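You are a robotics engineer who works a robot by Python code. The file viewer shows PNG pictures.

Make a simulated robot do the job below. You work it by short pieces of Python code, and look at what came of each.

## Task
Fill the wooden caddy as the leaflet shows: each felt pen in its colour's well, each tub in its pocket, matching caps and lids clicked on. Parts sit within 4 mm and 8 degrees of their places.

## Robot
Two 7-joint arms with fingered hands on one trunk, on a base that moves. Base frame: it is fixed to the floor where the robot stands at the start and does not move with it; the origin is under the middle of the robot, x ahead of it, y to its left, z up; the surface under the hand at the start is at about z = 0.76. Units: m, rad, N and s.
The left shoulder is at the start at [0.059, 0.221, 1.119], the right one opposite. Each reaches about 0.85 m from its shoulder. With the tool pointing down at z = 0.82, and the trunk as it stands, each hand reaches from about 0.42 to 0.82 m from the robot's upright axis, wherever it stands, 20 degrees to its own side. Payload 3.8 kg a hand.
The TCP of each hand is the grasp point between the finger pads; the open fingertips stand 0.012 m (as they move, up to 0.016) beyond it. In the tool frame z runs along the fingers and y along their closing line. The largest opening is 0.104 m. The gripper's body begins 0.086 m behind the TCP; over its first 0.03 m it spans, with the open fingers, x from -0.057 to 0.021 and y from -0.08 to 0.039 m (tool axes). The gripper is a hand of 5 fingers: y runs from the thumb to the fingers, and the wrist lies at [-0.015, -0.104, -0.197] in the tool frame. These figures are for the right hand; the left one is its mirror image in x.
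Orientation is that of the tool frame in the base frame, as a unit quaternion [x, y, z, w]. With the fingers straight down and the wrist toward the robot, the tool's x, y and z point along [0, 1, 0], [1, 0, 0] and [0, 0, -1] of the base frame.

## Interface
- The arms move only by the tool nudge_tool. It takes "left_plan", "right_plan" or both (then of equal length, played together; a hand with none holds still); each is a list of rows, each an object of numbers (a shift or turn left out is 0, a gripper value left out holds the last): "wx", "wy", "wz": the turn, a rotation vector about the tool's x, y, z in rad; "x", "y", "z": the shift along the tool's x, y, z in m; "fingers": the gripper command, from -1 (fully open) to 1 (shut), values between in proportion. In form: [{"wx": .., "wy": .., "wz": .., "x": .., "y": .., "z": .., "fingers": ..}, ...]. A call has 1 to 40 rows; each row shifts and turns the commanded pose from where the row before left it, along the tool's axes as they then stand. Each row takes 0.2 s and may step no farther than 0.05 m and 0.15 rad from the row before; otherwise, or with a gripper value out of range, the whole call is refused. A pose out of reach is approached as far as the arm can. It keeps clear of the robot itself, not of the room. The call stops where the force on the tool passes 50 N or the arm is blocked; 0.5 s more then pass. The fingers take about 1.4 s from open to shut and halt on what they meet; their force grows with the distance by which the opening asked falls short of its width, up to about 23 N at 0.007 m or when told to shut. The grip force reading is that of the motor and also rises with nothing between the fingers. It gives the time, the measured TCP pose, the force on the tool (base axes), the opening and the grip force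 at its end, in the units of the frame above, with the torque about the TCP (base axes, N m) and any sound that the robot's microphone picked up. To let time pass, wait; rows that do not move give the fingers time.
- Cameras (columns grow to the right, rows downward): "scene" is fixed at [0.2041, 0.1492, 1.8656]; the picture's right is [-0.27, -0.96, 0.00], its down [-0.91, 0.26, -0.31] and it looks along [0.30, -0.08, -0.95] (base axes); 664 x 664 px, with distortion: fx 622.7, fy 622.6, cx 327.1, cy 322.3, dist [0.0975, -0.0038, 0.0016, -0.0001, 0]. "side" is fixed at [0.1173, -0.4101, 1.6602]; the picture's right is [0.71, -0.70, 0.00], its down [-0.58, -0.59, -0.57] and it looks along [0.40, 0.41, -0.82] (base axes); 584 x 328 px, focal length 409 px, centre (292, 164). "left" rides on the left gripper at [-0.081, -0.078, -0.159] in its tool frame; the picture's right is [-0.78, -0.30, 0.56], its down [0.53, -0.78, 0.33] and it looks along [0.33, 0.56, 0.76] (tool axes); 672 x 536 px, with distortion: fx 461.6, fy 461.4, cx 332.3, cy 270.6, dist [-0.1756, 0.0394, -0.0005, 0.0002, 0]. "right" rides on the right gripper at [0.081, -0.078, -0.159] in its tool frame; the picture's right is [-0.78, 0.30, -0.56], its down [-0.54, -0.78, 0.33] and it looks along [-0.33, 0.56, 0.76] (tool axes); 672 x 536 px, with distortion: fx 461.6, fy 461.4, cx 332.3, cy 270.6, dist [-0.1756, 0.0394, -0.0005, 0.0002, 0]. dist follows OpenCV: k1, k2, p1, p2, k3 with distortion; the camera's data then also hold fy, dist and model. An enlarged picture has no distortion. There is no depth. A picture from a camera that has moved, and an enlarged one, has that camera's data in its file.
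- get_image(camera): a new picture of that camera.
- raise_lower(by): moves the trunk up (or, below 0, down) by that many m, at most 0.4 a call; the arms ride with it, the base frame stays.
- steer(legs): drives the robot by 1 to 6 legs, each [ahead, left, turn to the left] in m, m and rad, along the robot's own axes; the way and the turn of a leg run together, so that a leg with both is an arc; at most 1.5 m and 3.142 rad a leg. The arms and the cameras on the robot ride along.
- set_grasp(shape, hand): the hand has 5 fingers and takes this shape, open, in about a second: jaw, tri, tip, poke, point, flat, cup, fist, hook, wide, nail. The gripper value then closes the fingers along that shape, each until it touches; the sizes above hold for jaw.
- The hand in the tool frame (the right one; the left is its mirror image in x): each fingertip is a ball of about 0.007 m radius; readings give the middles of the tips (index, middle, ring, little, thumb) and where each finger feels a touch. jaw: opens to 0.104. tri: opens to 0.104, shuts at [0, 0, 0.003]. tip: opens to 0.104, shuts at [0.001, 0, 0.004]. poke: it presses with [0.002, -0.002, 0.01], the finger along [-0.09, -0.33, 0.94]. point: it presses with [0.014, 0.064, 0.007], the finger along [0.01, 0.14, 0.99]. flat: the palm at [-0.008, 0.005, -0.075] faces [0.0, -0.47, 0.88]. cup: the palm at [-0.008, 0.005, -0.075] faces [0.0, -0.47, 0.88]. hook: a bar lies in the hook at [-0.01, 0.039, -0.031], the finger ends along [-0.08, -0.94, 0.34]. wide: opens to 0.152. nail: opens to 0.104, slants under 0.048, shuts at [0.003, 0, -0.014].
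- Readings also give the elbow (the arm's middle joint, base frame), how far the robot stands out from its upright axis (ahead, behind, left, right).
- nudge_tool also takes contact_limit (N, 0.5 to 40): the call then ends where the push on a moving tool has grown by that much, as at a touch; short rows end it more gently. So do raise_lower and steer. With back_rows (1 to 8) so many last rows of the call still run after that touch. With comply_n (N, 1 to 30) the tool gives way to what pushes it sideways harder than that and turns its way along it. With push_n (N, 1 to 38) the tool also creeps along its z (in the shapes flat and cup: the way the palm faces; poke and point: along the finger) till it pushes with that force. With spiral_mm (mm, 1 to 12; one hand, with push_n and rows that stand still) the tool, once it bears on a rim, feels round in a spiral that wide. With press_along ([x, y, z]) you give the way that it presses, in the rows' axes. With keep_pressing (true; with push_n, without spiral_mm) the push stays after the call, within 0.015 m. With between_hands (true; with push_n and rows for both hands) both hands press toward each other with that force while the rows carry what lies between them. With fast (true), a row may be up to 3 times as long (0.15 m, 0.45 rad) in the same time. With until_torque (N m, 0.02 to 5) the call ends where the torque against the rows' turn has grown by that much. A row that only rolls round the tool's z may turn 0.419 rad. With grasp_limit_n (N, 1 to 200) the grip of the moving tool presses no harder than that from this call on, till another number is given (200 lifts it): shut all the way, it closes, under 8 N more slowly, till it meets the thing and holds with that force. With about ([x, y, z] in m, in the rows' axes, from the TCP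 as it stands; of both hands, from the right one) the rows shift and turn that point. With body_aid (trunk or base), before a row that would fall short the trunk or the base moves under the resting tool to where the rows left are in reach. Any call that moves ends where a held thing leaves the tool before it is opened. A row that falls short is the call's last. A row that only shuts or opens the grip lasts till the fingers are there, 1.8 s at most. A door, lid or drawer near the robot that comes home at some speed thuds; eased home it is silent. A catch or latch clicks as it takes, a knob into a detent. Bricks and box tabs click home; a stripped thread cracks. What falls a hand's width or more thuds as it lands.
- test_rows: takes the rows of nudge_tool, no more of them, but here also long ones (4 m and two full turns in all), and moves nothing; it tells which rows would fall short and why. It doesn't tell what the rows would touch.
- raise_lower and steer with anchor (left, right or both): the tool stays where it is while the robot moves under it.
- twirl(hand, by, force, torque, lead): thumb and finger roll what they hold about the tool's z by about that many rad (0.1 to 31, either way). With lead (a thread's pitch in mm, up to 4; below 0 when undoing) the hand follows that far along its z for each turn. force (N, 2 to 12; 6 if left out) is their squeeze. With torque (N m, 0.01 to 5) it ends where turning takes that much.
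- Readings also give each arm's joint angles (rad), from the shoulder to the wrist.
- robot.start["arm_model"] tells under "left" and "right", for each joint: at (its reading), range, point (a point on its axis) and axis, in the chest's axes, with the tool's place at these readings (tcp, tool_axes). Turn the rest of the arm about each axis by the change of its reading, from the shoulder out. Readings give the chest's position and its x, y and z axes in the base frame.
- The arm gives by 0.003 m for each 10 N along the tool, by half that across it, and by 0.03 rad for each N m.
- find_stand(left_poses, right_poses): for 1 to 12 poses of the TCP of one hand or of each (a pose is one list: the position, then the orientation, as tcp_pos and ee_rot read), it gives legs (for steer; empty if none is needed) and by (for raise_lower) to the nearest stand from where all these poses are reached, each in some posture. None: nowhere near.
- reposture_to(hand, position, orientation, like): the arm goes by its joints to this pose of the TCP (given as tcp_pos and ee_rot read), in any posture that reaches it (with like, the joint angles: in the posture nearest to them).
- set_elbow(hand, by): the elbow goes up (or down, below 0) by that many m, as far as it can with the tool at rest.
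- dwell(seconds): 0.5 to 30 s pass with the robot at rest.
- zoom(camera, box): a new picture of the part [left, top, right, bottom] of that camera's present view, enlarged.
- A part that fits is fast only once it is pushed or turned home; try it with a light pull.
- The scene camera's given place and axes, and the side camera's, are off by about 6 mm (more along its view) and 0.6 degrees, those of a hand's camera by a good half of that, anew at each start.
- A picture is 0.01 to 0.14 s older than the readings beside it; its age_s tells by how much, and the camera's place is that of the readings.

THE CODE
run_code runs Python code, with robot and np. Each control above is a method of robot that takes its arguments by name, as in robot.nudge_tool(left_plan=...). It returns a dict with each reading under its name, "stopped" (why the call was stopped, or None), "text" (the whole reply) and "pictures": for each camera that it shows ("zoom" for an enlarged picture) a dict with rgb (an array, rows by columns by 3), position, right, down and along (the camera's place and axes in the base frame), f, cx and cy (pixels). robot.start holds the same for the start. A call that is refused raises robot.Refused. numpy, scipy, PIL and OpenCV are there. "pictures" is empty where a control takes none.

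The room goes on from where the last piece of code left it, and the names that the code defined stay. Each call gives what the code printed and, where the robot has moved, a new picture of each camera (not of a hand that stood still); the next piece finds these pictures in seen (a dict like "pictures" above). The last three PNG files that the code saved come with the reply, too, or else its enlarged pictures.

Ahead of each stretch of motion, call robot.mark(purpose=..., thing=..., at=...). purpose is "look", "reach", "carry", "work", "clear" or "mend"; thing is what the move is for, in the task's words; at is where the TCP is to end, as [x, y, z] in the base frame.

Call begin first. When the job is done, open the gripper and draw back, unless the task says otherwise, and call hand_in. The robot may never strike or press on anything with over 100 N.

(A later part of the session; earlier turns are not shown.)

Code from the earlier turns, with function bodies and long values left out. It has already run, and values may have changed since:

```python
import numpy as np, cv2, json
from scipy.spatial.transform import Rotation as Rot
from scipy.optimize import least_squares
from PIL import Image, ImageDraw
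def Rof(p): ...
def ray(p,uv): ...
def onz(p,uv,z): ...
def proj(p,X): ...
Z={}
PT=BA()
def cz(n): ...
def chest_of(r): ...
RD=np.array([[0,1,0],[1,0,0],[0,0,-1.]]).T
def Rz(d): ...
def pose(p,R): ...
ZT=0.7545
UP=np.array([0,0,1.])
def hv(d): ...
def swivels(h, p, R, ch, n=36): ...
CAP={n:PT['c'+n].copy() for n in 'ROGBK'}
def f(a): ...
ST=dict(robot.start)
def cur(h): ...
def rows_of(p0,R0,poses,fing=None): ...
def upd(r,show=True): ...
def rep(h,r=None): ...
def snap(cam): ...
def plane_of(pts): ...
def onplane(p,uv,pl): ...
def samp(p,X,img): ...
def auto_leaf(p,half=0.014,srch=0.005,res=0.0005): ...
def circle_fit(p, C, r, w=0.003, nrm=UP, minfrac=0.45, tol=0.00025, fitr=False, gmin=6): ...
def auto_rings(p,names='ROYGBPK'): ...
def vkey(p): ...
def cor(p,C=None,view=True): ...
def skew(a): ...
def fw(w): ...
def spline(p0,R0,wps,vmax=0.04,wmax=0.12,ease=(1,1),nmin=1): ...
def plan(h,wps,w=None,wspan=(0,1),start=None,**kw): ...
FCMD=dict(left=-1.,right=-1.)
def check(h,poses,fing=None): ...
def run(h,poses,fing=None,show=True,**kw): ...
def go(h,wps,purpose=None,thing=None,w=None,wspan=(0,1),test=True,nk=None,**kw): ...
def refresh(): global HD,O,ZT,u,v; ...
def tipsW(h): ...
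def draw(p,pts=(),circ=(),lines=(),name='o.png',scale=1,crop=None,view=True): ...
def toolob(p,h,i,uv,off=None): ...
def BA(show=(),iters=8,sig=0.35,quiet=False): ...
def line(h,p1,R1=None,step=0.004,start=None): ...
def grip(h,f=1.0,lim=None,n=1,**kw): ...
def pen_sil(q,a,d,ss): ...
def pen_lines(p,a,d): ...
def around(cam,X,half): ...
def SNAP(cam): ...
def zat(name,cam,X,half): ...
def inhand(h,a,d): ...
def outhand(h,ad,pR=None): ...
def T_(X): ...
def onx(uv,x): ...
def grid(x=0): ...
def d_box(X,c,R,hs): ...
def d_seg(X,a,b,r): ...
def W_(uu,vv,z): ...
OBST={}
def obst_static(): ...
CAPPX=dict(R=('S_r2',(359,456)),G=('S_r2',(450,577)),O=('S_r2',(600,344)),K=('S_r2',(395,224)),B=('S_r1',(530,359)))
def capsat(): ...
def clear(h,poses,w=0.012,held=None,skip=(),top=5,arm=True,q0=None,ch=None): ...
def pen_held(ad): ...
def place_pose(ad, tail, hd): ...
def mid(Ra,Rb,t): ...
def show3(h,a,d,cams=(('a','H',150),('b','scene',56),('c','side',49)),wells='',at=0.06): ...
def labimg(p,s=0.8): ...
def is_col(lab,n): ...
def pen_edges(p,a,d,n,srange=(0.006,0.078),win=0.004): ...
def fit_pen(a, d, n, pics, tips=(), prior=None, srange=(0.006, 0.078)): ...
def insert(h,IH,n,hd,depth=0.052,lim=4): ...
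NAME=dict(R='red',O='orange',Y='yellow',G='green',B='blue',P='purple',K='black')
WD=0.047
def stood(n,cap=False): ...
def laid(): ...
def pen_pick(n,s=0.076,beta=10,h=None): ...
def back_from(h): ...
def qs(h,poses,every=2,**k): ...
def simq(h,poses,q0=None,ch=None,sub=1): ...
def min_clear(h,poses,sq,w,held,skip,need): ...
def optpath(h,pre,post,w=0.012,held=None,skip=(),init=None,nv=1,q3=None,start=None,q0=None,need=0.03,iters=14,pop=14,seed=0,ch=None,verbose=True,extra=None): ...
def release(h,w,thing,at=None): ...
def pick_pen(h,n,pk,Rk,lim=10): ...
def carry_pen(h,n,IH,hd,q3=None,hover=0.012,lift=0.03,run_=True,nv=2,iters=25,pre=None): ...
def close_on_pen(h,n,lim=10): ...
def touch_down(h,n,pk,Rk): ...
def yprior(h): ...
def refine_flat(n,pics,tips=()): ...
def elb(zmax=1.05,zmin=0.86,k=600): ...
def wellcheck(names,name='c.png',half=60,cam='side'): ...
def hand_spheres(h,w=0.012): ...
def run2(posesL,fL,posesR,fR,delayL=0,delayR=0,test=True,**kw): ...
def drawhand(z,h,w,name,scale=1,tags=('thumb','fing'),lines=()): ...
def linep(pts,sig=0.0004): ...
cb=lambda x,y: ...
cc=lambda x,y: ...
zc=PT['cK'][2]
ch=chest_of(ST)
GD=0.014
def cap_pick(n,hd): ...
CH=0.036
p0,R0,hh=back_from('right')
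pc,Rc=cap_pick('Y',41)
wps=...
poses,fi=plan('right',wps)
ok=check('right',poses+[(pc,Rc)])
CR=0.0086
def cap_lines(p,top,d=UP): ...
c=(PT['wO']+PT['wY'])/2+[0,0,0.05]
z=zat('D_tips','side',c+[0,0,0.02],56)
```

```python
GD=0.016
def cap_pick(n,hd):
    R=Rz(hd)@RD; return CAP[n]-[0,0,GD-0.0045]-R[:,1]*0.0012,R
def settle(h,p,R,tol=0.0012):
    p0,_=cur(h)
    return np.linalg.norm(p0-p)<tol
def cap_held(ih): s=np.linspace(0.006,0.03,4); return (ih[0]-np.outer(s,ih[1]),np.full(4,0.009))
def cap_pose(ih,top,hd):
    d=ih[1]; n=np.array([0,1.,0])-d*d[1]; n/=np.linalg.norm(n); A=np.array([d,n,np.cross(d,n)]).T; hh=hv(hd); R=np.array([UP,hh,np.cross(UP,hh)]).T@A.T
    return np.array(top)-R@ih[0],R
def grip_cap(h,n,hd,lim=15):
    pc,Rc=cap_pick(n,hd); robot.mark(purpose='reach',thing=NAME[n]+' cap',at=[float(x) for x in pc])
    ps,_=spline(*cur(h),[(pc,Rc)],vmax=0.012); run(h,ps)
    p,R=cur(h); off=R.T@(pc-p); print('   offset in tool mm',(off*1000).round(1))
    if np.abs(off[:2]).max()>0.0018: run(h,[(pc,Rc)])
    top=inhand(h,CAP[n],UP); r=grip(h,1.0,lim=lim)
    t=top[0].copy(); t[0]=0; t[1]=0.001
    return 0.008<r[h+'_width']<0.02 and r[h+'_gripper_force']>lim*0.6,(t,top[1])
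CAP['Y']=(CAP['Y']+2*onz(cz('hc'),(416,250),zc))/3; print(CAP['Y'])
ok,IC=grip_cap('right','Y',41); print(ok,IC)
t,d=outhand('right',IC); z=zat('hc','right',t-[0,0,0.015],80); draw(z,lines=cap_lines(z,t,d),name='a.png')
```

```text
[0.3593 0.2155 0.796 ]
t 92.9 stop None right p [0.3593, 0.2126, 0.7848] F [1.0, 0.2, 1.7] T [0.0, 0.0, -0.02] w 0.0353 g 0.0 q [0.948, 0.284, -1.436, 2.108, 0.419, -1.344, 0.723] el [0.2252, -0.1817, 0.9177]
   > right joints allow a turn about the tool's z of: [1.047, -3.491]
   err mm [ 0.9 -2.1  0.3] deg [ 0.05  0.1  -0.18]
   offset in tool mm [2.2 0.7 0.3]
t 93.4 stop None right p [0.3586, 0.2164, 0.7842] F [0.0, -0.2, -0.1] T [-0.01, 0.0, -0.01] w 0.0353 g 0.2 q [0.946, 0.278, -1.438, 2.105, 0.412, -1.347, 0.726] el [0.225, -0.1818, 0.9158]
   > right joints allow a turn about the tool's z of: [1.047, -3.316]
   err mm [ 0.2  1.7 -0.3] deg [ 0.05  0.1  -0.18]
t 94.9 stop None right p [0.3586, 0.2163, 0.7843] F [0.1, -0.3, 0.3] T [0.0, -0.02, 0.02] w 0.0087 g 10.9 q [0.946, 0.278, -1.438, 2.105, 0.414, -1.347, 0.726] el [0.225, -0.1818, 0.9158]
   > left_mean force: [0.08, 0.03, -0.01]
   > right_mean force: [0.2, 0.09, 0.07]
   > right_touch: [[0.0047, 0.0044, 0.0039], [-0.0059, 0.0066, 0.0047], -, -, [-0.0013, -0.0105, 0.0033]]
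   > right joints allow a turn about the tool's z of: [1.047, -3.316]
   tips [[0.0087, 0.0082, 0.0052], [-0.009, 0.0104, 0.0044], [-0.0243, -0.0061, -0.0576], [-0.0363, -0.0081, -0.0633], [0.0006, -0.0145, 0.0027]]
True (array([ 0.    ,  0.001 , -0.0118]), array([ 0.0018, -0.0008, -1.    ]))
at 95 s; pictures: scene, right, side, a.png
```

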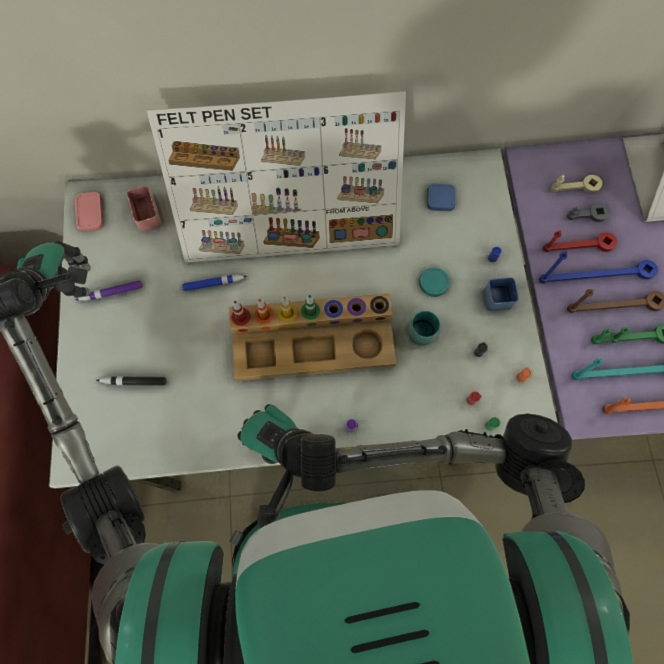

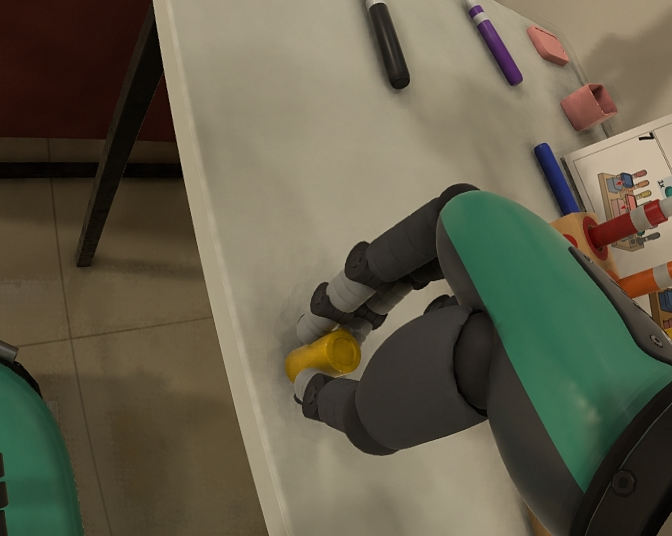

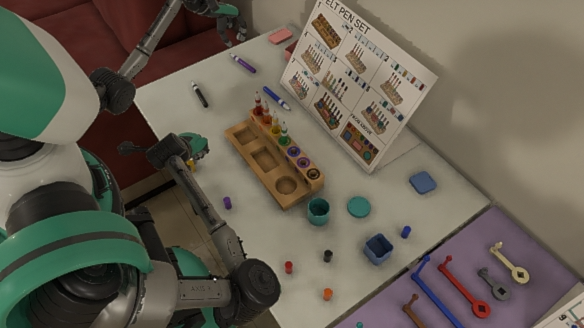

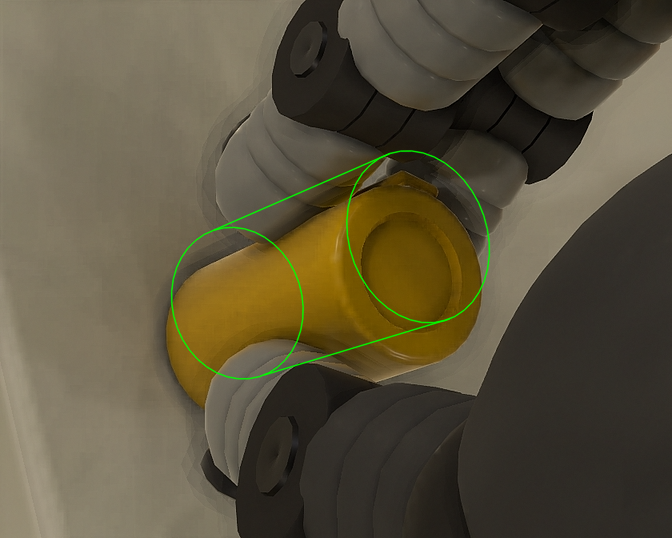

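```python
EST={h:(np.array(ST[h+'_tcp_pos']),Rot.from_quat(ST[h+'_ee_rot']).as_matrix()) for h in ('left','right')}
def meas(h): return np.array(ST[h+'_tcp_pos']),Rot.from_quat(ST[h+'_ee_rot']).as_matrix()
def cur(h): return EST[h][0].copy(),EST[h][1].copy()
def fuse(h,pred=None,K=0.4,free=None):
    pm,Rm=meas(h); pp,Rp=pred or EST[h]; e=pm-pp
    if np.linalg.norm(e if free is None else e-free*(e@free))>0.0045: K=1.0
    p=pp+K*e
    if free is not None: p=p+free*((pm-p)@free)
    EST[h]=(p,mid(Rp,Rm,max(K,0.5)))
def run(h,poses,fing=None,show=True,**kw):
    p0,R0=cur(h); rows=rows_of(p0,R0,poses,fing)
    for i in range(0,len(rows),40):
        r=upd(robot.nudge_tool(**{h+'_plan':rows[i:i+40]},**kw))
        for x in rows[i:i+40]:
            if 'fingers' in x: FCMD[h]=x['fingers']
        if r['stopped']: break
    if r['stopped'] or 'push_n' in kw or 'comply_n' in kw:
        P=np.array([p0]+[a for a,b in poses]); k=max(1,int(np.argmin(np.linalg.norm(P-meas(h)[0],axis=1)))); d=P[k]-P[k-1]; d=d/np.linalg.norm(d) if np.linalg.norm(d)>1e-6 else R0[:,2]
        fuse(h,poses[k-1],0.5,d)
    else: fuse(h,poses[-1],0.4+min(0.4,np.linalg.norm(poses[-1][0]-p0)*1.5))
    p,R=cur(h)
    if show: rep(h); print('   est-aim mm',((p-poses[-1][0])*1000).round(1),'deg',np.degrees(Rot.from_matrix(R@poses[-1][1].T).as_rotvec()).round(2))
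    return r
def tool_ray(z,h,uv):
    # ray of a hand-camera pixel in the tool frame (independent of the pose reading's noise)
    o,d=ray(cor(z,view=False),uv); p,R=meas(h); return R.T@(o-p),R.T@d
def tool_pt(z,h,uv,zz):
    o,d=tool_ray(z,h,uv); return o+d*(zz-o[2])/d[2]
t=tool_pt(Z['hc'],'right',(406,272),-0.0118); print(t); IC=(t,IC[1])
def tipz(n): return PT['w'+n]+[0,0,0.125-WD]
def carry_cap(h,n,IC,hd,gap=0.006,run_=True,nv=1,init=None):
    p0,R0=cur(h); OBST.pop('cap'+n,None); ph,Rh=cap_pose(IC,tipz(n)+[0,0,gap+CH],hd)
    wps=optpath(h,[(p0+[0,0,0.04],R0)],[(ph+[0,0,0.012],Rh),(ph,Rh)],held=cap_held(IC),nv=nv,iters=20,extra=elb(1.08,0.86),need=0.025,init=init or [((p0+ph)/2+[0,0,0.07],mid(R0,Rh,0.5))])
    poses,_=plan(h,wps); ok=check(h,poses+[(ph-[0,0,0.036],Rh)]); c=clear(h,poses[3:],held=cap_held(IC)); qs(h,poses,5)
    if run_ and ok and c>0.002:
        go(h,wps,'carry',NAME[n]+' cap',test=False); showcap(h,n,IC)
def showcap(h,n,IC):
    t,d=outhand(h,IC,meas(h)); b=PT['w'+n]-[0,0,WD]
    z=zat('hc',h,t-[0,0,0.03],85); draw(z,lines=cap_lines(z,t,d)+pen_lines(z,b,UP),name='a.png')
    t,d=outhand(h,IC); z=zat('dc','side',t-[0,0,0.035],49); draw(z,lines=cap_lines(z,t,d)+pen_lines(z,b,UP),name='c.png',scale=2.5,crop=[150,30,440,300])
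carry_cap('right','Y',IC,25)
```

```text
[ 0.0002 -0.0033 -0.0118]
   cost 12.0 via [[0.406, 0.211, 0.873]]
12 rows; every row is in reach | model: err 0.0000 margin 0.36 min elbow z 0.918 min wrist z 0.994 q end [ 1.21  0.18 -1.05  1.59  0.72 -1.36  0.47]
   clear mm: ['penY-HELD 3 @7', 'penY-thumb 18 @7', 'penY-fing 21 @7', 'penO-fing 26 @7', 'penG-HELD 29 @7']
     0 [ 0.96  0.27 -1.42  2.12  0.44 -1.38  0.72] el [ 0.23 -0.18  0.92] e 0.0000
     5 [ 1.16  0.17 -1.13  1.92  0.68 -1.52  0.65] el [ 0.28 -0.16  0.97] e 0.0000
     10 [ 1.27  0.17 -1.02  1.59  0.76 -1.43  0.47] el [ 0.29 -0.17  1.  ] e 0.0000
t 97.5 stop None right p [0.5817, 0.1235, 0.9252] F [-0.5, -0.5, 0.9] T [-0.01, -0.02, 0.0] w 0.0073 g 10.0 q [1.276, 0.169, -1.018, 1.593, 0.761, -1.428, 0.469] el [0.2948, -0.166, 1.0022]
   > right_touch: [[0.0068, 0.0044, 0.0037], [-0.0063, 0.0076, 0.0039], -, -, [-0.0007, -0.0079, 0.0032]]
   > right joints allow a turn about the tool's z of: [1.92, -1.571]
   est-aim mm [ 1.6 -0.9 -0.3] deg [-0.36 -0.2   0.13]
at 98 s; pictures: scene, right, side, a.png, c.png
```

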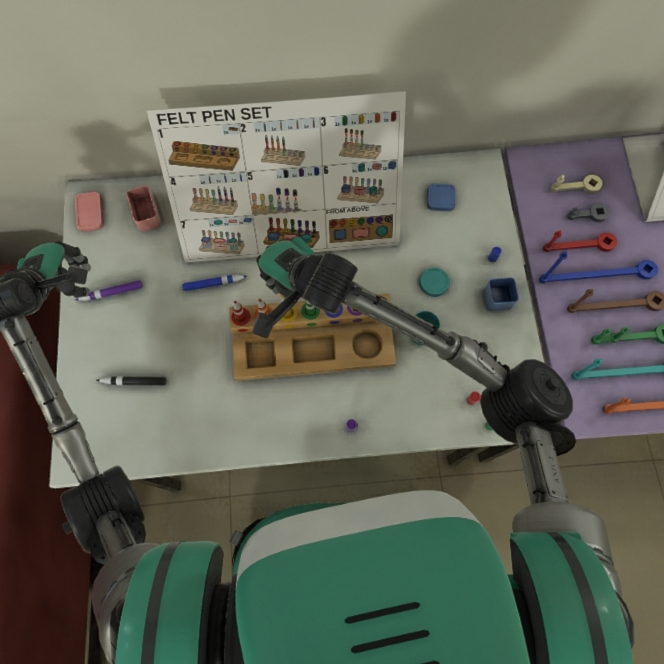

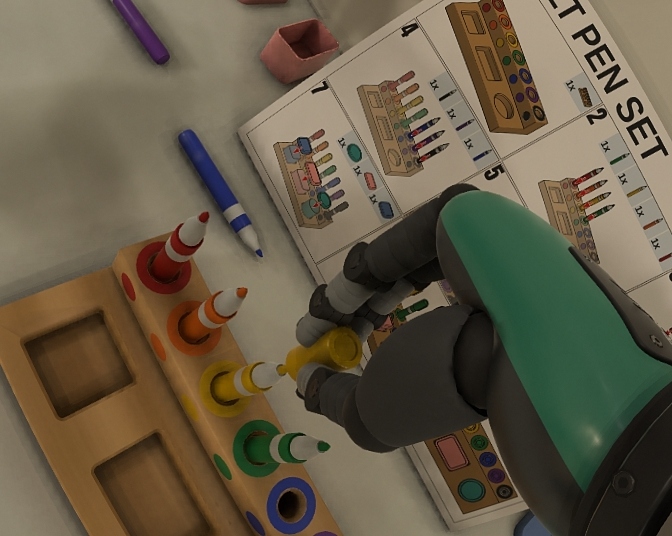

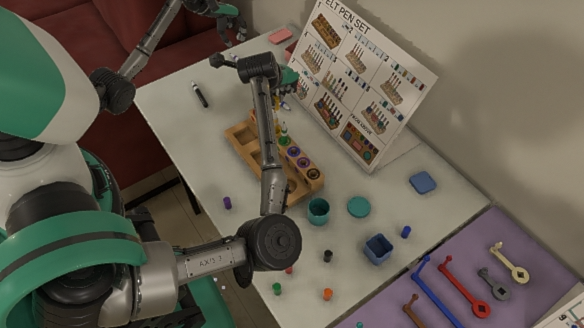

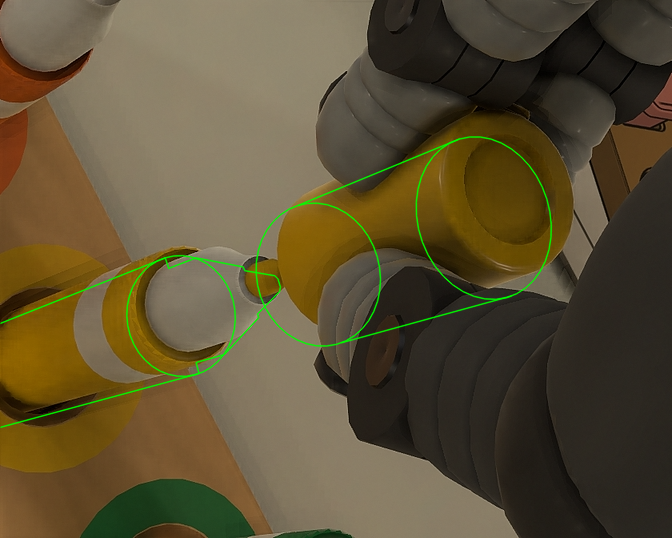

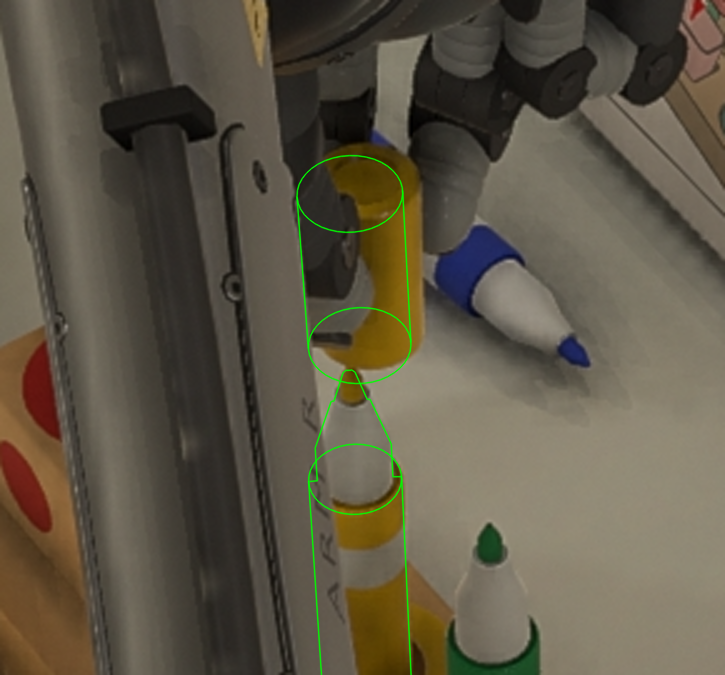

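```python
def hull_dist(p,pts3,uv):
    P=proj(cor(p),pts3).astype(np.float32); H=cv2.convexHull(P)[:,0].astype(float); A=H; B=np.roll(H,-1,0); e=B-A; n=np.c_[e[:,1],-e[:,0]]/np.linalg.norm(e,axis=1)[:,None]
    if ((H.mean(0)-A)*n).sum(1).mean()>0: n=-n
    return np.array([((np.array(x)-A)*n).sum(1).max() for x in uv])
def cap_pts(top,d):
    a=np.cross(d,[1,0,0]); a/=np.linalg.norm(a); b=np.cross(d,a); t=np.linspace(0,2*np.pi,90,endpoint=False); c=np.cos(t)[:,None]*a+np.sin(t)[:,None]*b
    return np.r_[top-d*0.001+CR*c,top+(CR-0.0008)*c,top-d*CH+CR*c]
def fit_cap(top,d,centres,edges,pri=(0.003,0.003,0.001,0.05,0.05)):
    def unp(x): dd=d+[x[3],x[4],0]; return top+x[:3],dd/np.linalg.norm(dd)
    def res(x):
        t,dd=unp(x); r=list(x/np.array(pri))
        for p,uv in centres: q=cor(p); s=np.linalg.norm(t-q['position'])/p['f']; r+=list((proj(q,t)[0]-uv)*s/0.0003)
        for p,uv in edges: q=cor(p); s=np.linalg.norm(t-q['position'])/p['f']; r+=list(hull_dist(p,cap_pts(t,dd),uv)*s/0.0003)
        return np.array(r)
    s=least_squares(res,np.zeros(5),x_scale=[.001,.001,.001,.02,.02],diff_step=None,jac=lambda x:np.array([(res(x+e)-res(x-e))/(2*e.sum()) for e in np.diag([1e-4]*3+[3e-3]*2)]).T); print('   cap fit res',res(s.x)[5:].round(1)); return unp(s.x)
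def locate(h,rings='',leaf=True):
    # pin the present hand-camera view to the static scene; gives the TCP pose free of reading noise
    p=snap(h); n=auto_leaf(p) if leaf else 0; o=auto_rings(p,rings) if rings else []
    BA(quiet=True,iters=4); refresh(); q0=cor(p,view=False); q1=cor(p); pm,Rm=meas(h); dR=Rof(q1)@Rof(q0).T
    EST[h]=(q1['position']+dR@(pm-q0['position']),dR@Rm); print('   located with',n,'leaf pts',[a[0] for a in o],'rings; TCP-reading mm',((EST[h][0]-pm)*1000).round(1))
locate('right','RYOGB')
cs=lambda x,y:np.array([(x+.5)/2.5-.5+150,(y+.5)/2.5-.5+30])
t,d=outhand('right',IC)
t,d=fit_cap(t,d,[(Z['hc'],np.array((507,191)))],[(Z['hc'],[(278,255),(290,212),(320,189),(295,300),(573,190),(510,280)]),(Z['dc'],[cs(419,190),cs(424,325),cs(375,369),cs(370,145),cs(410,357)])])
print('top-well mm',(t-PT['wY'])*1000,'bottom',(t-d*CH-tipz('Y'))*1000,'axis',d); IC=inhand('right',t,d); print(IC)
z=Z['hc']; draw(z,lines=cap_lines(z,t,d)+pen_lines(z,PT['wY']-[0,0,WD],UP),name='a.png'); z=Z['dc']; draw(z,lines=cap_lines(z,t,d),name='c.png',scale=2.5,crop=[150,30,440,300])
```

```text
left [ 2.1 -1.4 -6.3] [ 0.11 -0.14  0.26] +- [0.5 0.5 0.6]
right [ 1.3 -0.7 -2.9] [-0.37 -0.45  0.26] +- [0.6 0.6 0.7]
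n 329 median mm 0.1 bad [('tG', 'side', 1.8), ('lB', 'right', 1.7), ('tP', 'scene', 1.3), ('tY', 'left', 1.5), ('lT', 'right', 1.7)] tool []
view corr max mm 1.0
table z 0.7606 well top 0.8174 HD -9.51
   located with 10 leaf pts ['R', 'Y', 'O', 'G', 'B'] rings; TCP-reading mm [-0.3 -0.6 -0.6]
   cap fit res [ 1.5  0.2  0.2 -0.4 -0.8  0.1  1.2  0.3  0.7 -0.3 -0.9 -0.2 -0.7]
top-well mm [  4.6151  -1.3683 121.2443] bottom [ 4.3435 -1.9917  7.2507] axis [0.0075 0.0173 0.9998]
(array([-0.0007, -0.0005, -0.0141]), array([ 0.0048,  0.0127, -0.9999]))
at 98 s; pictures: a.png, c.png
```

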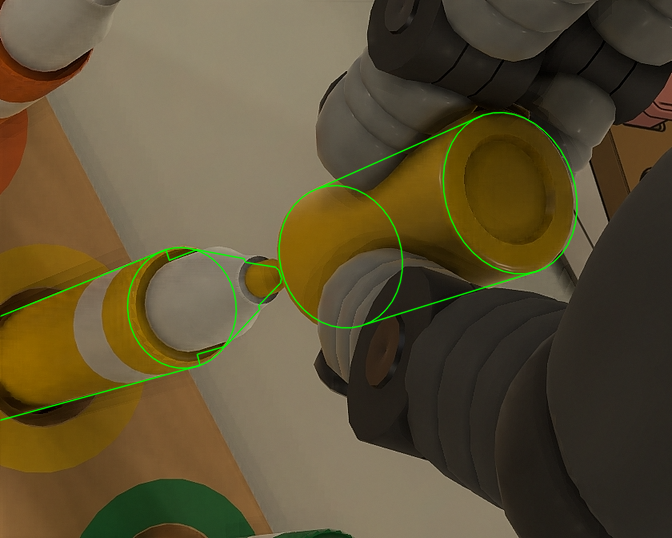

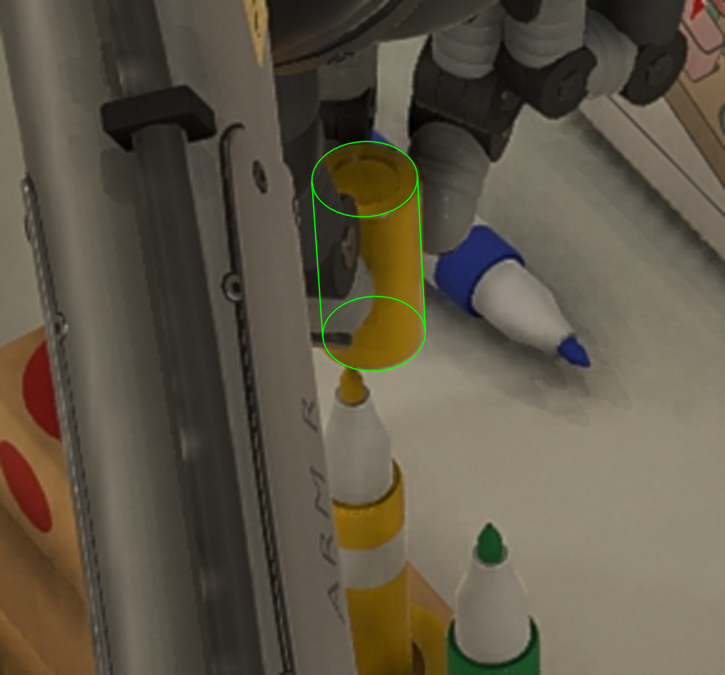

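```python
SH=0.0975
def capgap(h,n,IC): t,d=outhand(h,IC); return ((t-d*CH-(PT['w'+n]+[0,0,SH-WD]))*1000).round(1)
def lower_cap(h,n,IC,hd,lim=4,over=0.003):
    p1,R1=cap_pose(IC,tipz(n)+[0,0,0.002+CH],hd); p2,_=cap_pose(IC,PT['w'+n]+[0,0,SH-WD+CH-over],hd)
    ps=line(h,p1,R1,0.004); ps+=line(h,p2+[0,0,0.012],R1,0.005,start=ps[-1]); ps+=line(h,p2,R1,0.002,start=ps[-1])
    robot.mark(purpose='carry',thing=NAME[n]+' cap',at=[float(x) for x in p2+[0,0,over]])
    r=run(h,ps,contact_limit=lim); print('   cap bottom rel. shoulder mm',capgap(h,n,IC)); return r
r=lower_cap('right','Y',IC,25); showcap('right','Y',IC)
```

```text
t 101.2 stop stopped in row 14 (right hand): the force on the tool changed by as much as was asked; the commanded pose now lies on the row's line, as far along as the tool got right p [0.5747, 0.1267, 0.8919] F [-0.5, 0.4, 1.1] T [0.01, -0.05, 0.01] w 0.0075 g 14.7 q [1.211, 0.202, -1.061, 1.623, 0.721, -1.349, 0.499] el [0.283, -0.1757, 0.9818]
   > right_touch: [[0.0061, 0.004, 0.0041], [-0.0059, 0.0084, 0.0046], -, -, [-0.0015, -0.0084, 0.002]]
   > right joints allow a turn about the tool's z of: [1.92, -1.745]
   > heard: snap
   > stopped in row 14 (right hand): the force on the tool changed by as much as was asked; the commanded pose now lies on the row's line, as far along as the tool got
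   est-aim mm [-1.1  1.1  5.1] deg [ 0.13 -0.05  0.08]
   cap bottom rel. shoulder mm [-1.1  1.1  2.1]
at 101 s; pictures: scene, right, side, a.png, c.png
```

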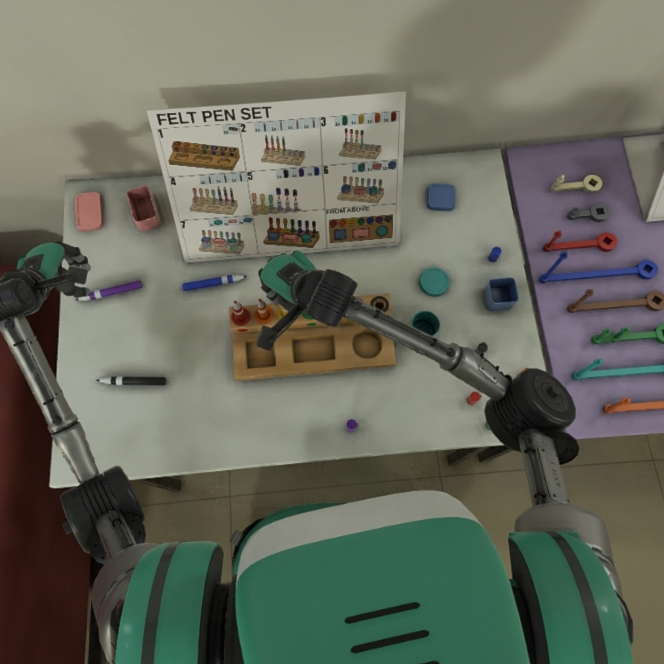

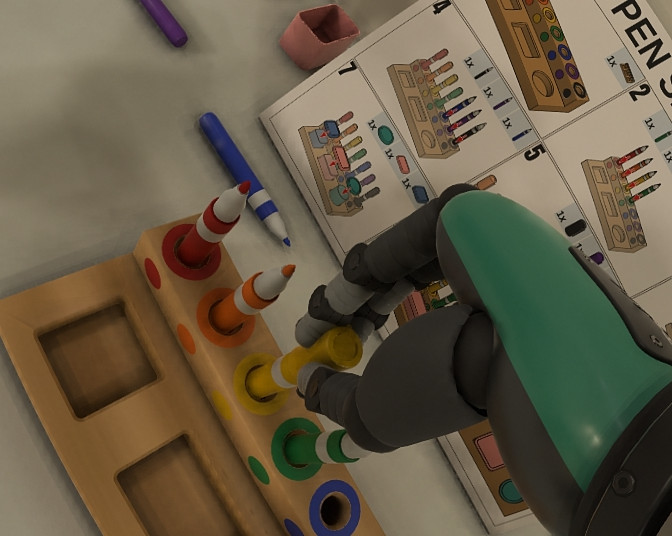

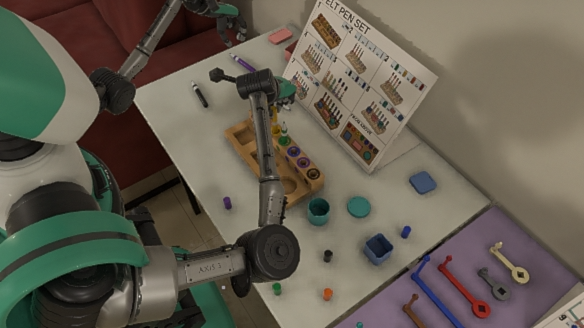

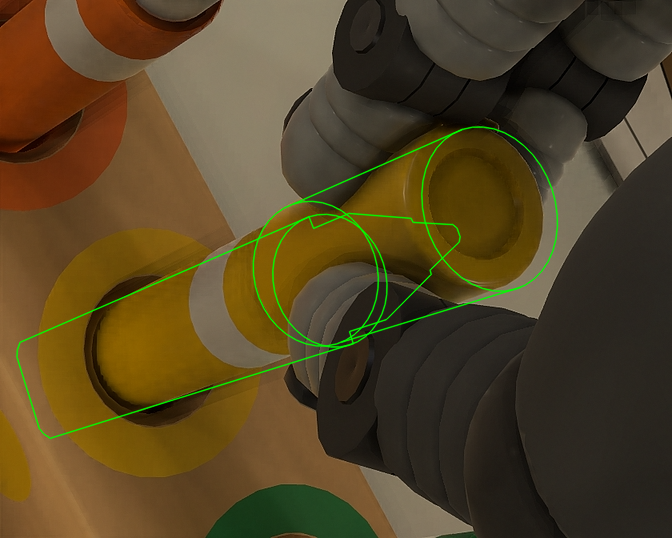

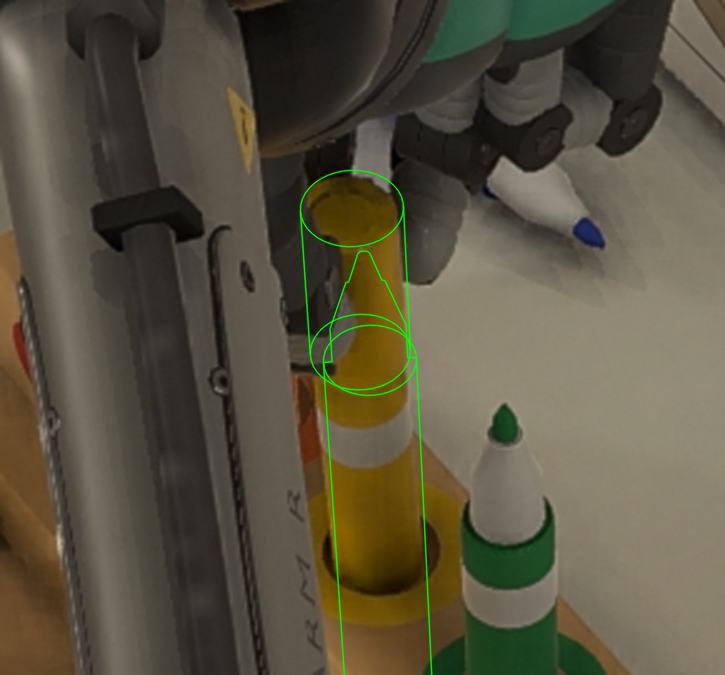

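```python
p,R=cur('right'); robot.mark(purpose='work',thing='yellow cap',at=[float(x) for x in p])
r=run('right',line('right',p-[0,0,0.006],R,0.001),contact_limit=10,grasp_limit_n=22); print(capgap('right','Y',IC))
zA=zat('pl0','right',PT['wY']+[0,0,0.045],85)
p1,R1=cur('right'); r=run('right',line('right',p1+[0,0,0.008],R1,0.004)); print(capgap('right','Y',IC))
zB=zat('pl1','right',PT['wY']+[0,0,0.045],85); showcap('right','Y',IC)
Image.fromarray(np.hstack([zA['rgb'],zB['rgb']])).save('b.png')
```

```text
t 103.1 stop None right p [0.5749, 0.1277, 0.8882] F [-1.1, -2.3, 6.4] T [-0.07, -0.12, -0.03] w 0.0073 g 21.8 q [1.208, 0.202, -1.065, 1.621, 0.716, -1.34, 0.497] el [0.2815, -0.1721, 0.9814]
   > right_touch: [[0.0043, 0.002, 0.0031], [-0.0053, 0.0131, 0.007], -, -, [-0.0036, -0.0048, 0.001]]
   > right joints allow a turn about the tool's z of: [1.92, -1.745]
   est-aim mm [-0.4  0.9  0.9] deg [ 0.18 -0.17  0.04]
[-1.4  2.1 -3. ]
t 104.3 stop None right p [0.575, 0.1261, 0.8923] F [-0.9, -1.3, -1.6] T [0.0, -0.13, -0.03] w 0.0055 g 22.2 q [1.213, 0.201, -1.058, 1.623, 0.721, -1.351, 0.496] el [0.2839, -0.1722, 0.9854]
   > right_touch: [[0.0056, 0.0027, -0.0003], [-0.0053, 0.0142, 0.0089], -, -, [-0.0001, -0.0043, 0.0022]]
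   > right joints allow a turn about the tool's z of: [1.92, -1.745]
   est-aim mm [-0.2 -0.2 -1. ] deg [0.05 0.07 0.02]
[-1.6  1.9  3.9]
at 104 s; pictures: scene, side, a.png, c.png, b.png
```

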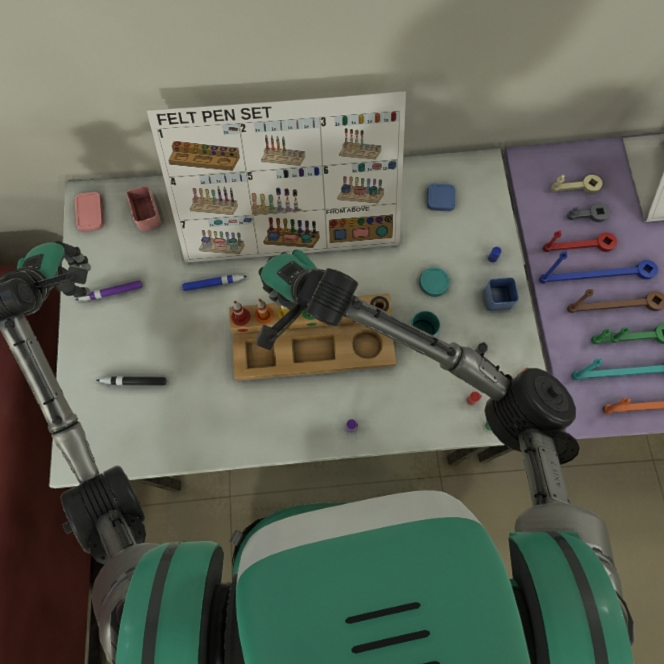

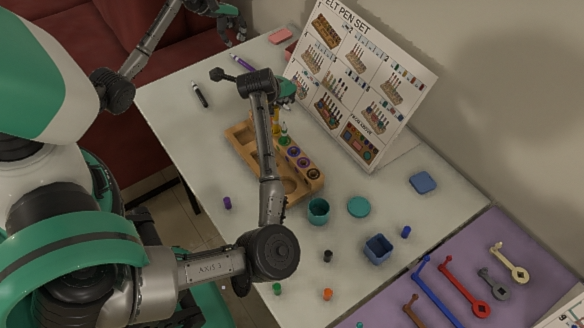

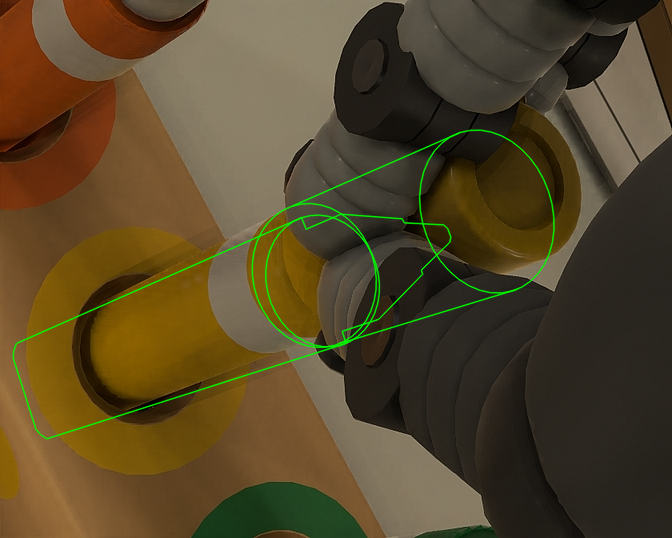

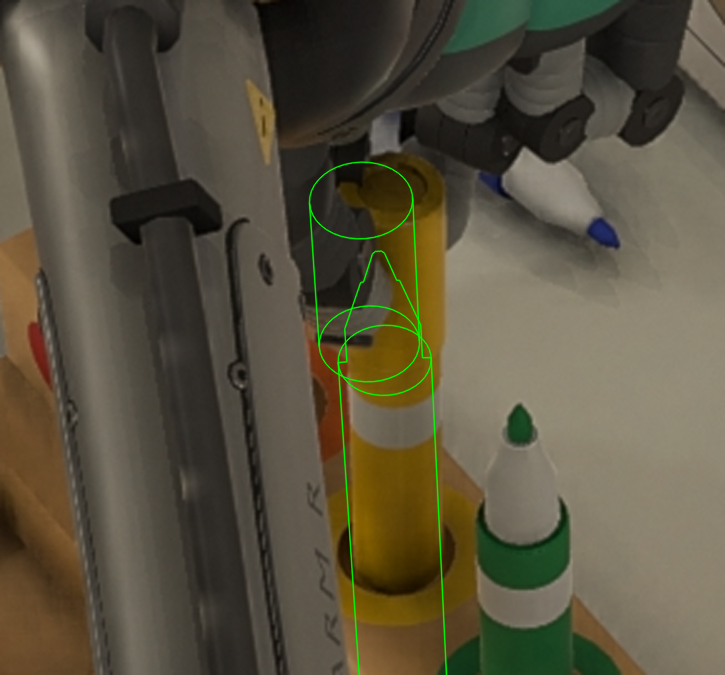

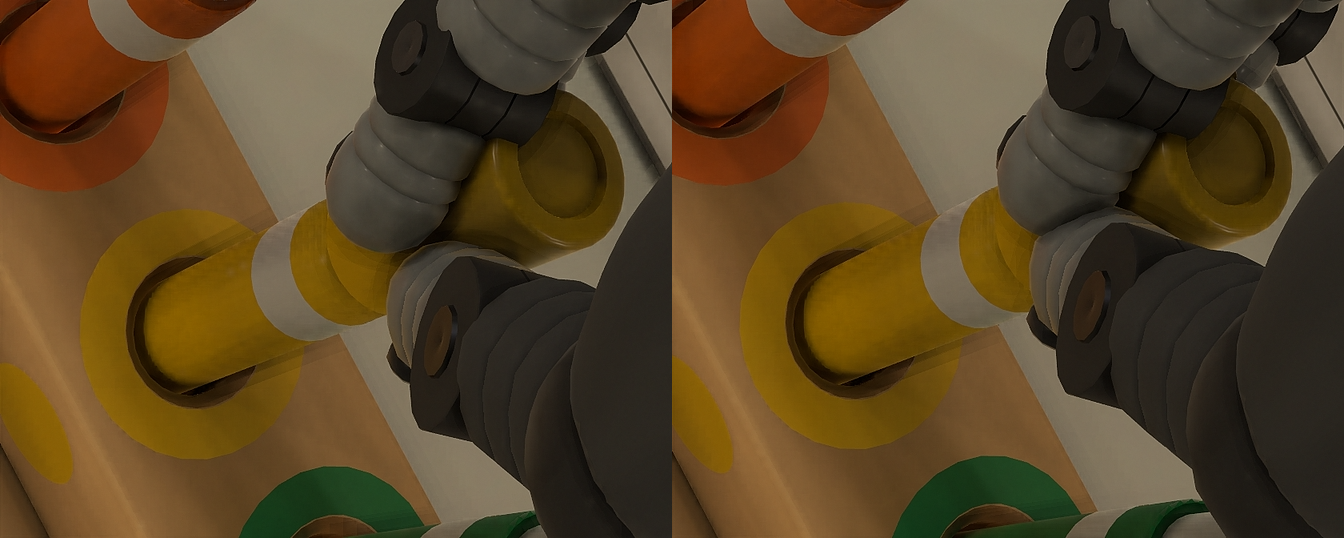

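```python
p,R=cur('right'); robot.mark(purpose='clear',thing='yellow cap',at=[float(x) for x in p+[0,0,0.03]])
r=run('right',[(p-[0,0,0.003],R),(p-[0,0,0.003],R)],[None,fw(0.034)],grasp_limit_n=10)
stood('Y',True)
def reach_cap(h,n,hd,up=0.032,iters=20,nv=1,init=None,w=None):
    p0,R0=cur(h); pc,Rc=cap_pick(n,hd)
    wps=optpath(h,[(p0+[0,0,up],R0)],[(pc+[0,0,0.06],Rc),(pc+[0,0,0.033],Rc)],w=0.034,nv=nv,iters=iters,extra=elb(1.06,0.86),init=init)
    poses,fi=plan(h,wps); ok=check(h,poses+[(pc,Rc)]); c=clear(h,poses[1:],w=0.034); qs(h,poses,5)
    if ok and c>0.002:
        go(h,wps,'reach',NAME[n]+' cap',test=False,w=w,wspan=(0.3,0.6))
        z=zat('hc',h,CAP[n]-[0,0,0.015],70); draw(z,lines=cap_lines(z,CAP[n]),name='a.png')
    return wps
wps=reach_cap('right','R',38); wellcheck('OYG')
```

```text
t 106.2 stop None right p [0.5771, 0.1275, 0.8908] F [-0.1, 0.1, -0.5] T [0.0, -0.01, -0.03] w 0.0351 g 0.0 q [1.21, 0.199, -1.059, 1.616, 0.721, -1.347, 0.494] el [0.2861, -0.1728, 0.983]
   > right joints allow a turn about the tool's z of: [1.92, -1.745]
   est-aim mm [0.7 0.5 0. ] deg [ 0.01  0.12 -0.04]
   cost 22.5 via [[0.532, -0.034, 0.955]]
16 rows; every row is in reach | model: err 0.0001 margin 0.14 min elbow z 0.988 min wrist z 0.982 q end [ 0.27  1.57 -0.59  2.29  1.36 -0.57 -0.19]
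   clear mm: ['capR-thumb 15 @13', 'capR-fing 16 @13', 'penY-fing 18 @0', 'penY-thumb 19 @0', 'capG-thumb 21 @13']
     0 [ 1.23  0.2  -1.04  1.63  0.74 -1.37  0.5 ] el [ 0.29 -0.17  0.99] e 0.0000
     5 [ 1.17  0.61 -0.81  1.9   1.07 -1.42  0.18] el [ 0.22 -0.28  1.  ] e 0.0000
     10 [ 0.62  1.35 -0.46  2.31  1.45 -1.05 -0.06] el [ 0.03 -0.37  1.06] e 0.0000
     14 [ 0.32  1.66 -0.55  2.34  1.47 -0.58 -0.2 ] el [-0.   -0.37  1.13] e 0.0000
t 109.6 stop None right p [0.3466, -0.158, 0.8153] F [-0.3, -0.6, -0.4] T [-0.02, -0.02, 0.03] w 0.0347 g 0.0 q [0.34, 1.63, -0.569, 2.335, 1.44, -0.606, -0.175] el [-0.0026, -0.3762, 1.1242]
   > right joints allow a turn about the tool's z of: [0.524, -3.316]
   est-aim mm [-1.   2.8 -1.7] deg [ 0.04  0.08 -0.08]
at 110 s; pictures: scene, right, side, a.png, c.png
```

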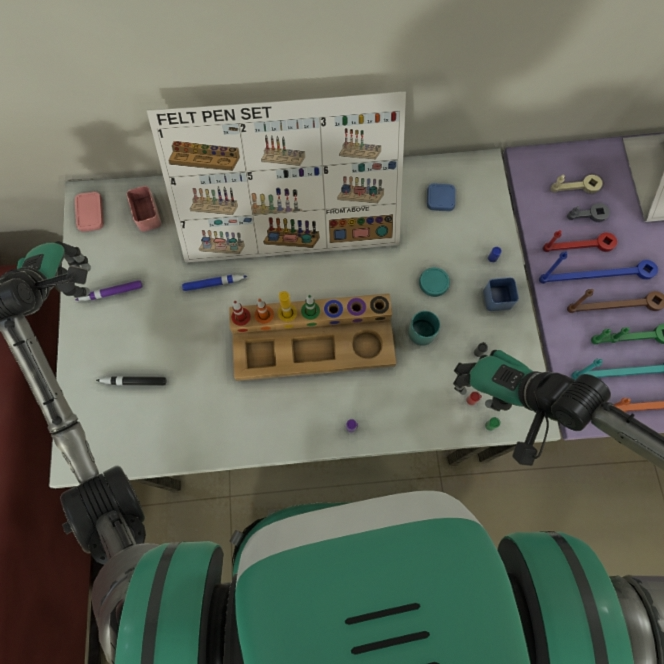

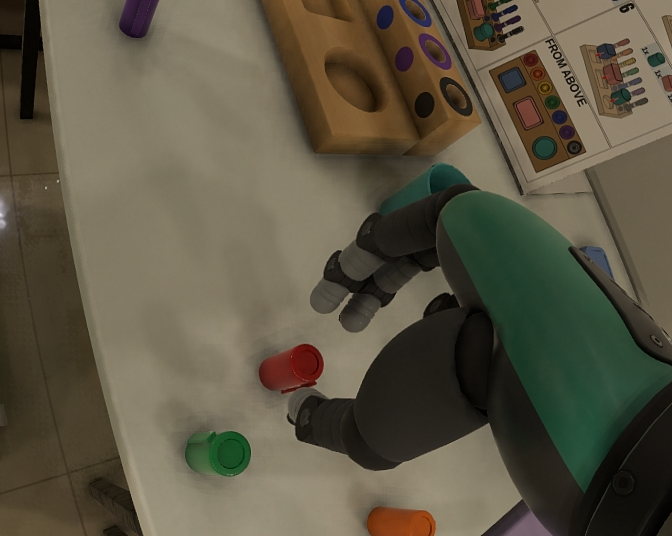

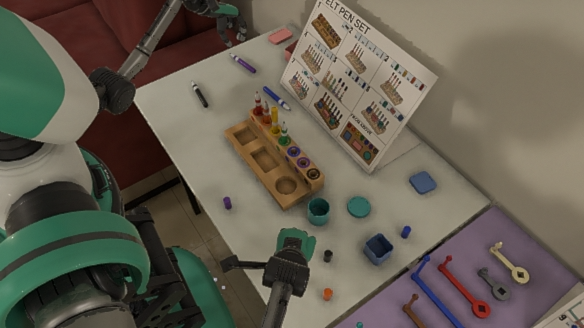

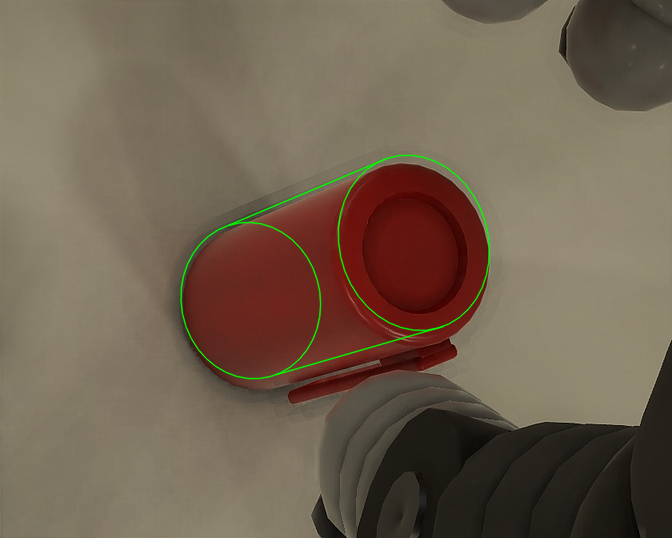

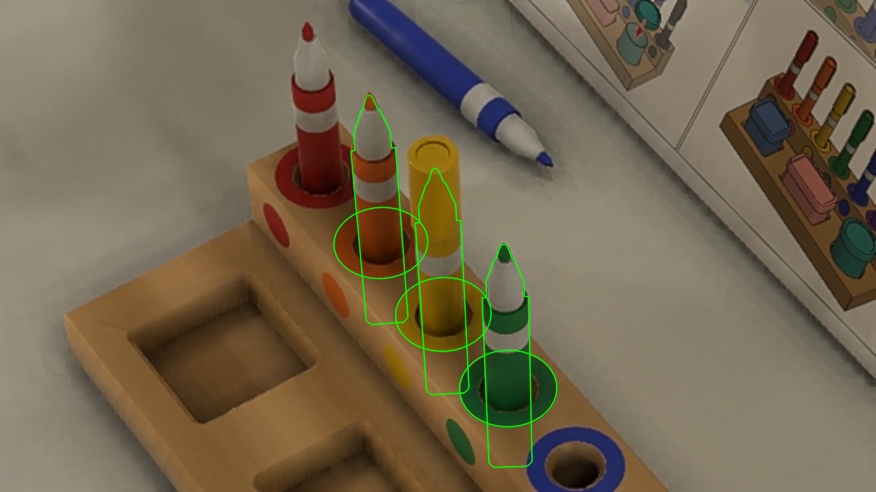

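```python
def see_cap(h,n,uv,z=None):
    o,d=tool_ray(z or Z['hc'],h,uv); p,R=cur(h); o=p+R@o; d=R@d; X=o+d*(CAP[n][2]-o[2])/d[2]; print('   cap seen off by mm',((X-CAP[n])*1000).round(1)); CAP[n]=0.25*CAP[n]+0.75*X
def cap_pick(n,hd):
    R=Rz(hd)@RD; return CAP[n]-[0,0,GD-0.0045]+R[:,1]*0.0003,R
def grip_cap(h,n,hd,lim=10):
    pc,Rc=cap_pick(n,hd); robot.mark(purpose='reach',thing=NAME[n]+' cap',at=[float(x) for x in pc])
    ps,_=spline(*cur(h),[(pc,Rc)],vmax=0.012); run(h,ps)
    top=inhand(h,CAP[n],UP); r=grip(h,1.0,lim=lim)
    t=top[0].copy(); t[0]=-0.0003; t[1]=-0.0005; t[2]-=0.001
    return 0.005<r[h+'_width']<0.02 and r[h+'_gripper_force']>lim*0.6,(t,top[1])
see_cap('right','R',(414,252))
ok,IC=grip_cap('right','R',36); print(ok,IC)
if ok: carry_cap('right','R',IC,30)
```

```text
cap seen off by mm [-0.1 -1.6  0. ]
t 111.1 stop None right p [0.3484, -0.1631, 0.7855] F [-1.1, 0.1, -0.6] T [-0.02, -0.01, 0.01] w 0.0347 g 0.0 q [0.297, 1.573, -0.609, 2.297, 1.306, -0.567, -0.113] el [0.0007, -0.3731, 1.1061]
   > right joints allow a turn about the tool's z of: [0.0, -3.316]
   est-aim mm [-0.3 -0.6  0.5] deg [-0.08 -0.15 -0.  ]
t 112.6 stop None right p [0.3485, -0.1631, 0.7858] F [0.0, 0.0, 0.0] T [-0.01, -0.02, -0.02] w 0.0111 g 10.1 q [0.298, 1.573, -0.609, 2.297, 1.306, -0.567, -0.113] el [-0.0015, -0.3759, 1.1079]
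   > left_mean force: [-0.07, 0.09, -0.04]
   > right_mean force: [-0.21, 0.16, 0.28]
   > right_touch: [[0.0066, 0.0073, 0.0038], [-0.0047, 0.0073, 0.0047], -, -, [-0.0003, -0.0085, 0.0021]]
   > right joints allow a turn about the tool's z of: [0.0, -3.316]
   tips [[0.0091, 0.0125, 0.004], [-0.0097, 0.0105, 0.0036], [-0.025, -0.0072, -0.0566], [-0.0366, -0.0079, -0.0641], [0.0002, -0.013, 0.0031]]
True (array([-0.0003, -0.0005, -0.012 ]), array([-0.0027,  0.0014, -1.    ]))
   cost 20.0 via [[0.479, 0.003, 0.947]]
17 rows; every row is in reach | model: err 0.0001 margin 0.13 min elbow z 0.978 min wrist z 0.995 q end [ 1.26 -0.05 -1.08  1.36  0.69 -1.31  0.42]
   clear mm: ['penR-HELD 3 @12', 'penR-thumb 19 @12', 'penR-fing 20 @12', 'penY-HELD 25 @8', 'penO-HELD 27 @10']
     0 [ 0.31  1.6  -0.59  2.32  1.34 -0.58 -0.11] el [-0.   -0.37  1.12] e 0.0000
     5 [ 0.8   0.96 -0.54  2.29  1.21 -1.37  0.14] el [ 0.11 -0.34  0.99] e 0.0000
     10 [ 1.19  0.33 -0.9   1.85  0.88 -1.51  0.35] el [ 0.27 -0.21  0.99] e 0.0000
     15 [ 1.31 -0.07 -1.05  1.36  0.72 -1.37  0.42] el [ 0.31 -0.1   1.01] e 0.0000
t 116.5 stop None right p [0.591, 0.2044, 0.9258] F [1.1, 0.2, -0.2] T [0.0, -0.02, -0.01] w 0.0098 g 10.1 q [1.372, -0.037, -1.114, 1.365, 0.792, -1.34, 0.459] el [0.3186, -0.1112, 1.0276]
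   > right_touch: [[0.0072, 0.0062, 0.0037], [-0.0064, 0.0059, 0.0035], -, -, [0.0004, -0.0078, 0.0029]]
   > right joints allow a turn about the tool's z of: [1.222, -1.222]
   est-aim mm [ 0.2 -2.   0.3] deg [-0.    0.16  0.08]
at 116 s; pictures: scene, right, side, a.png, c.png
```

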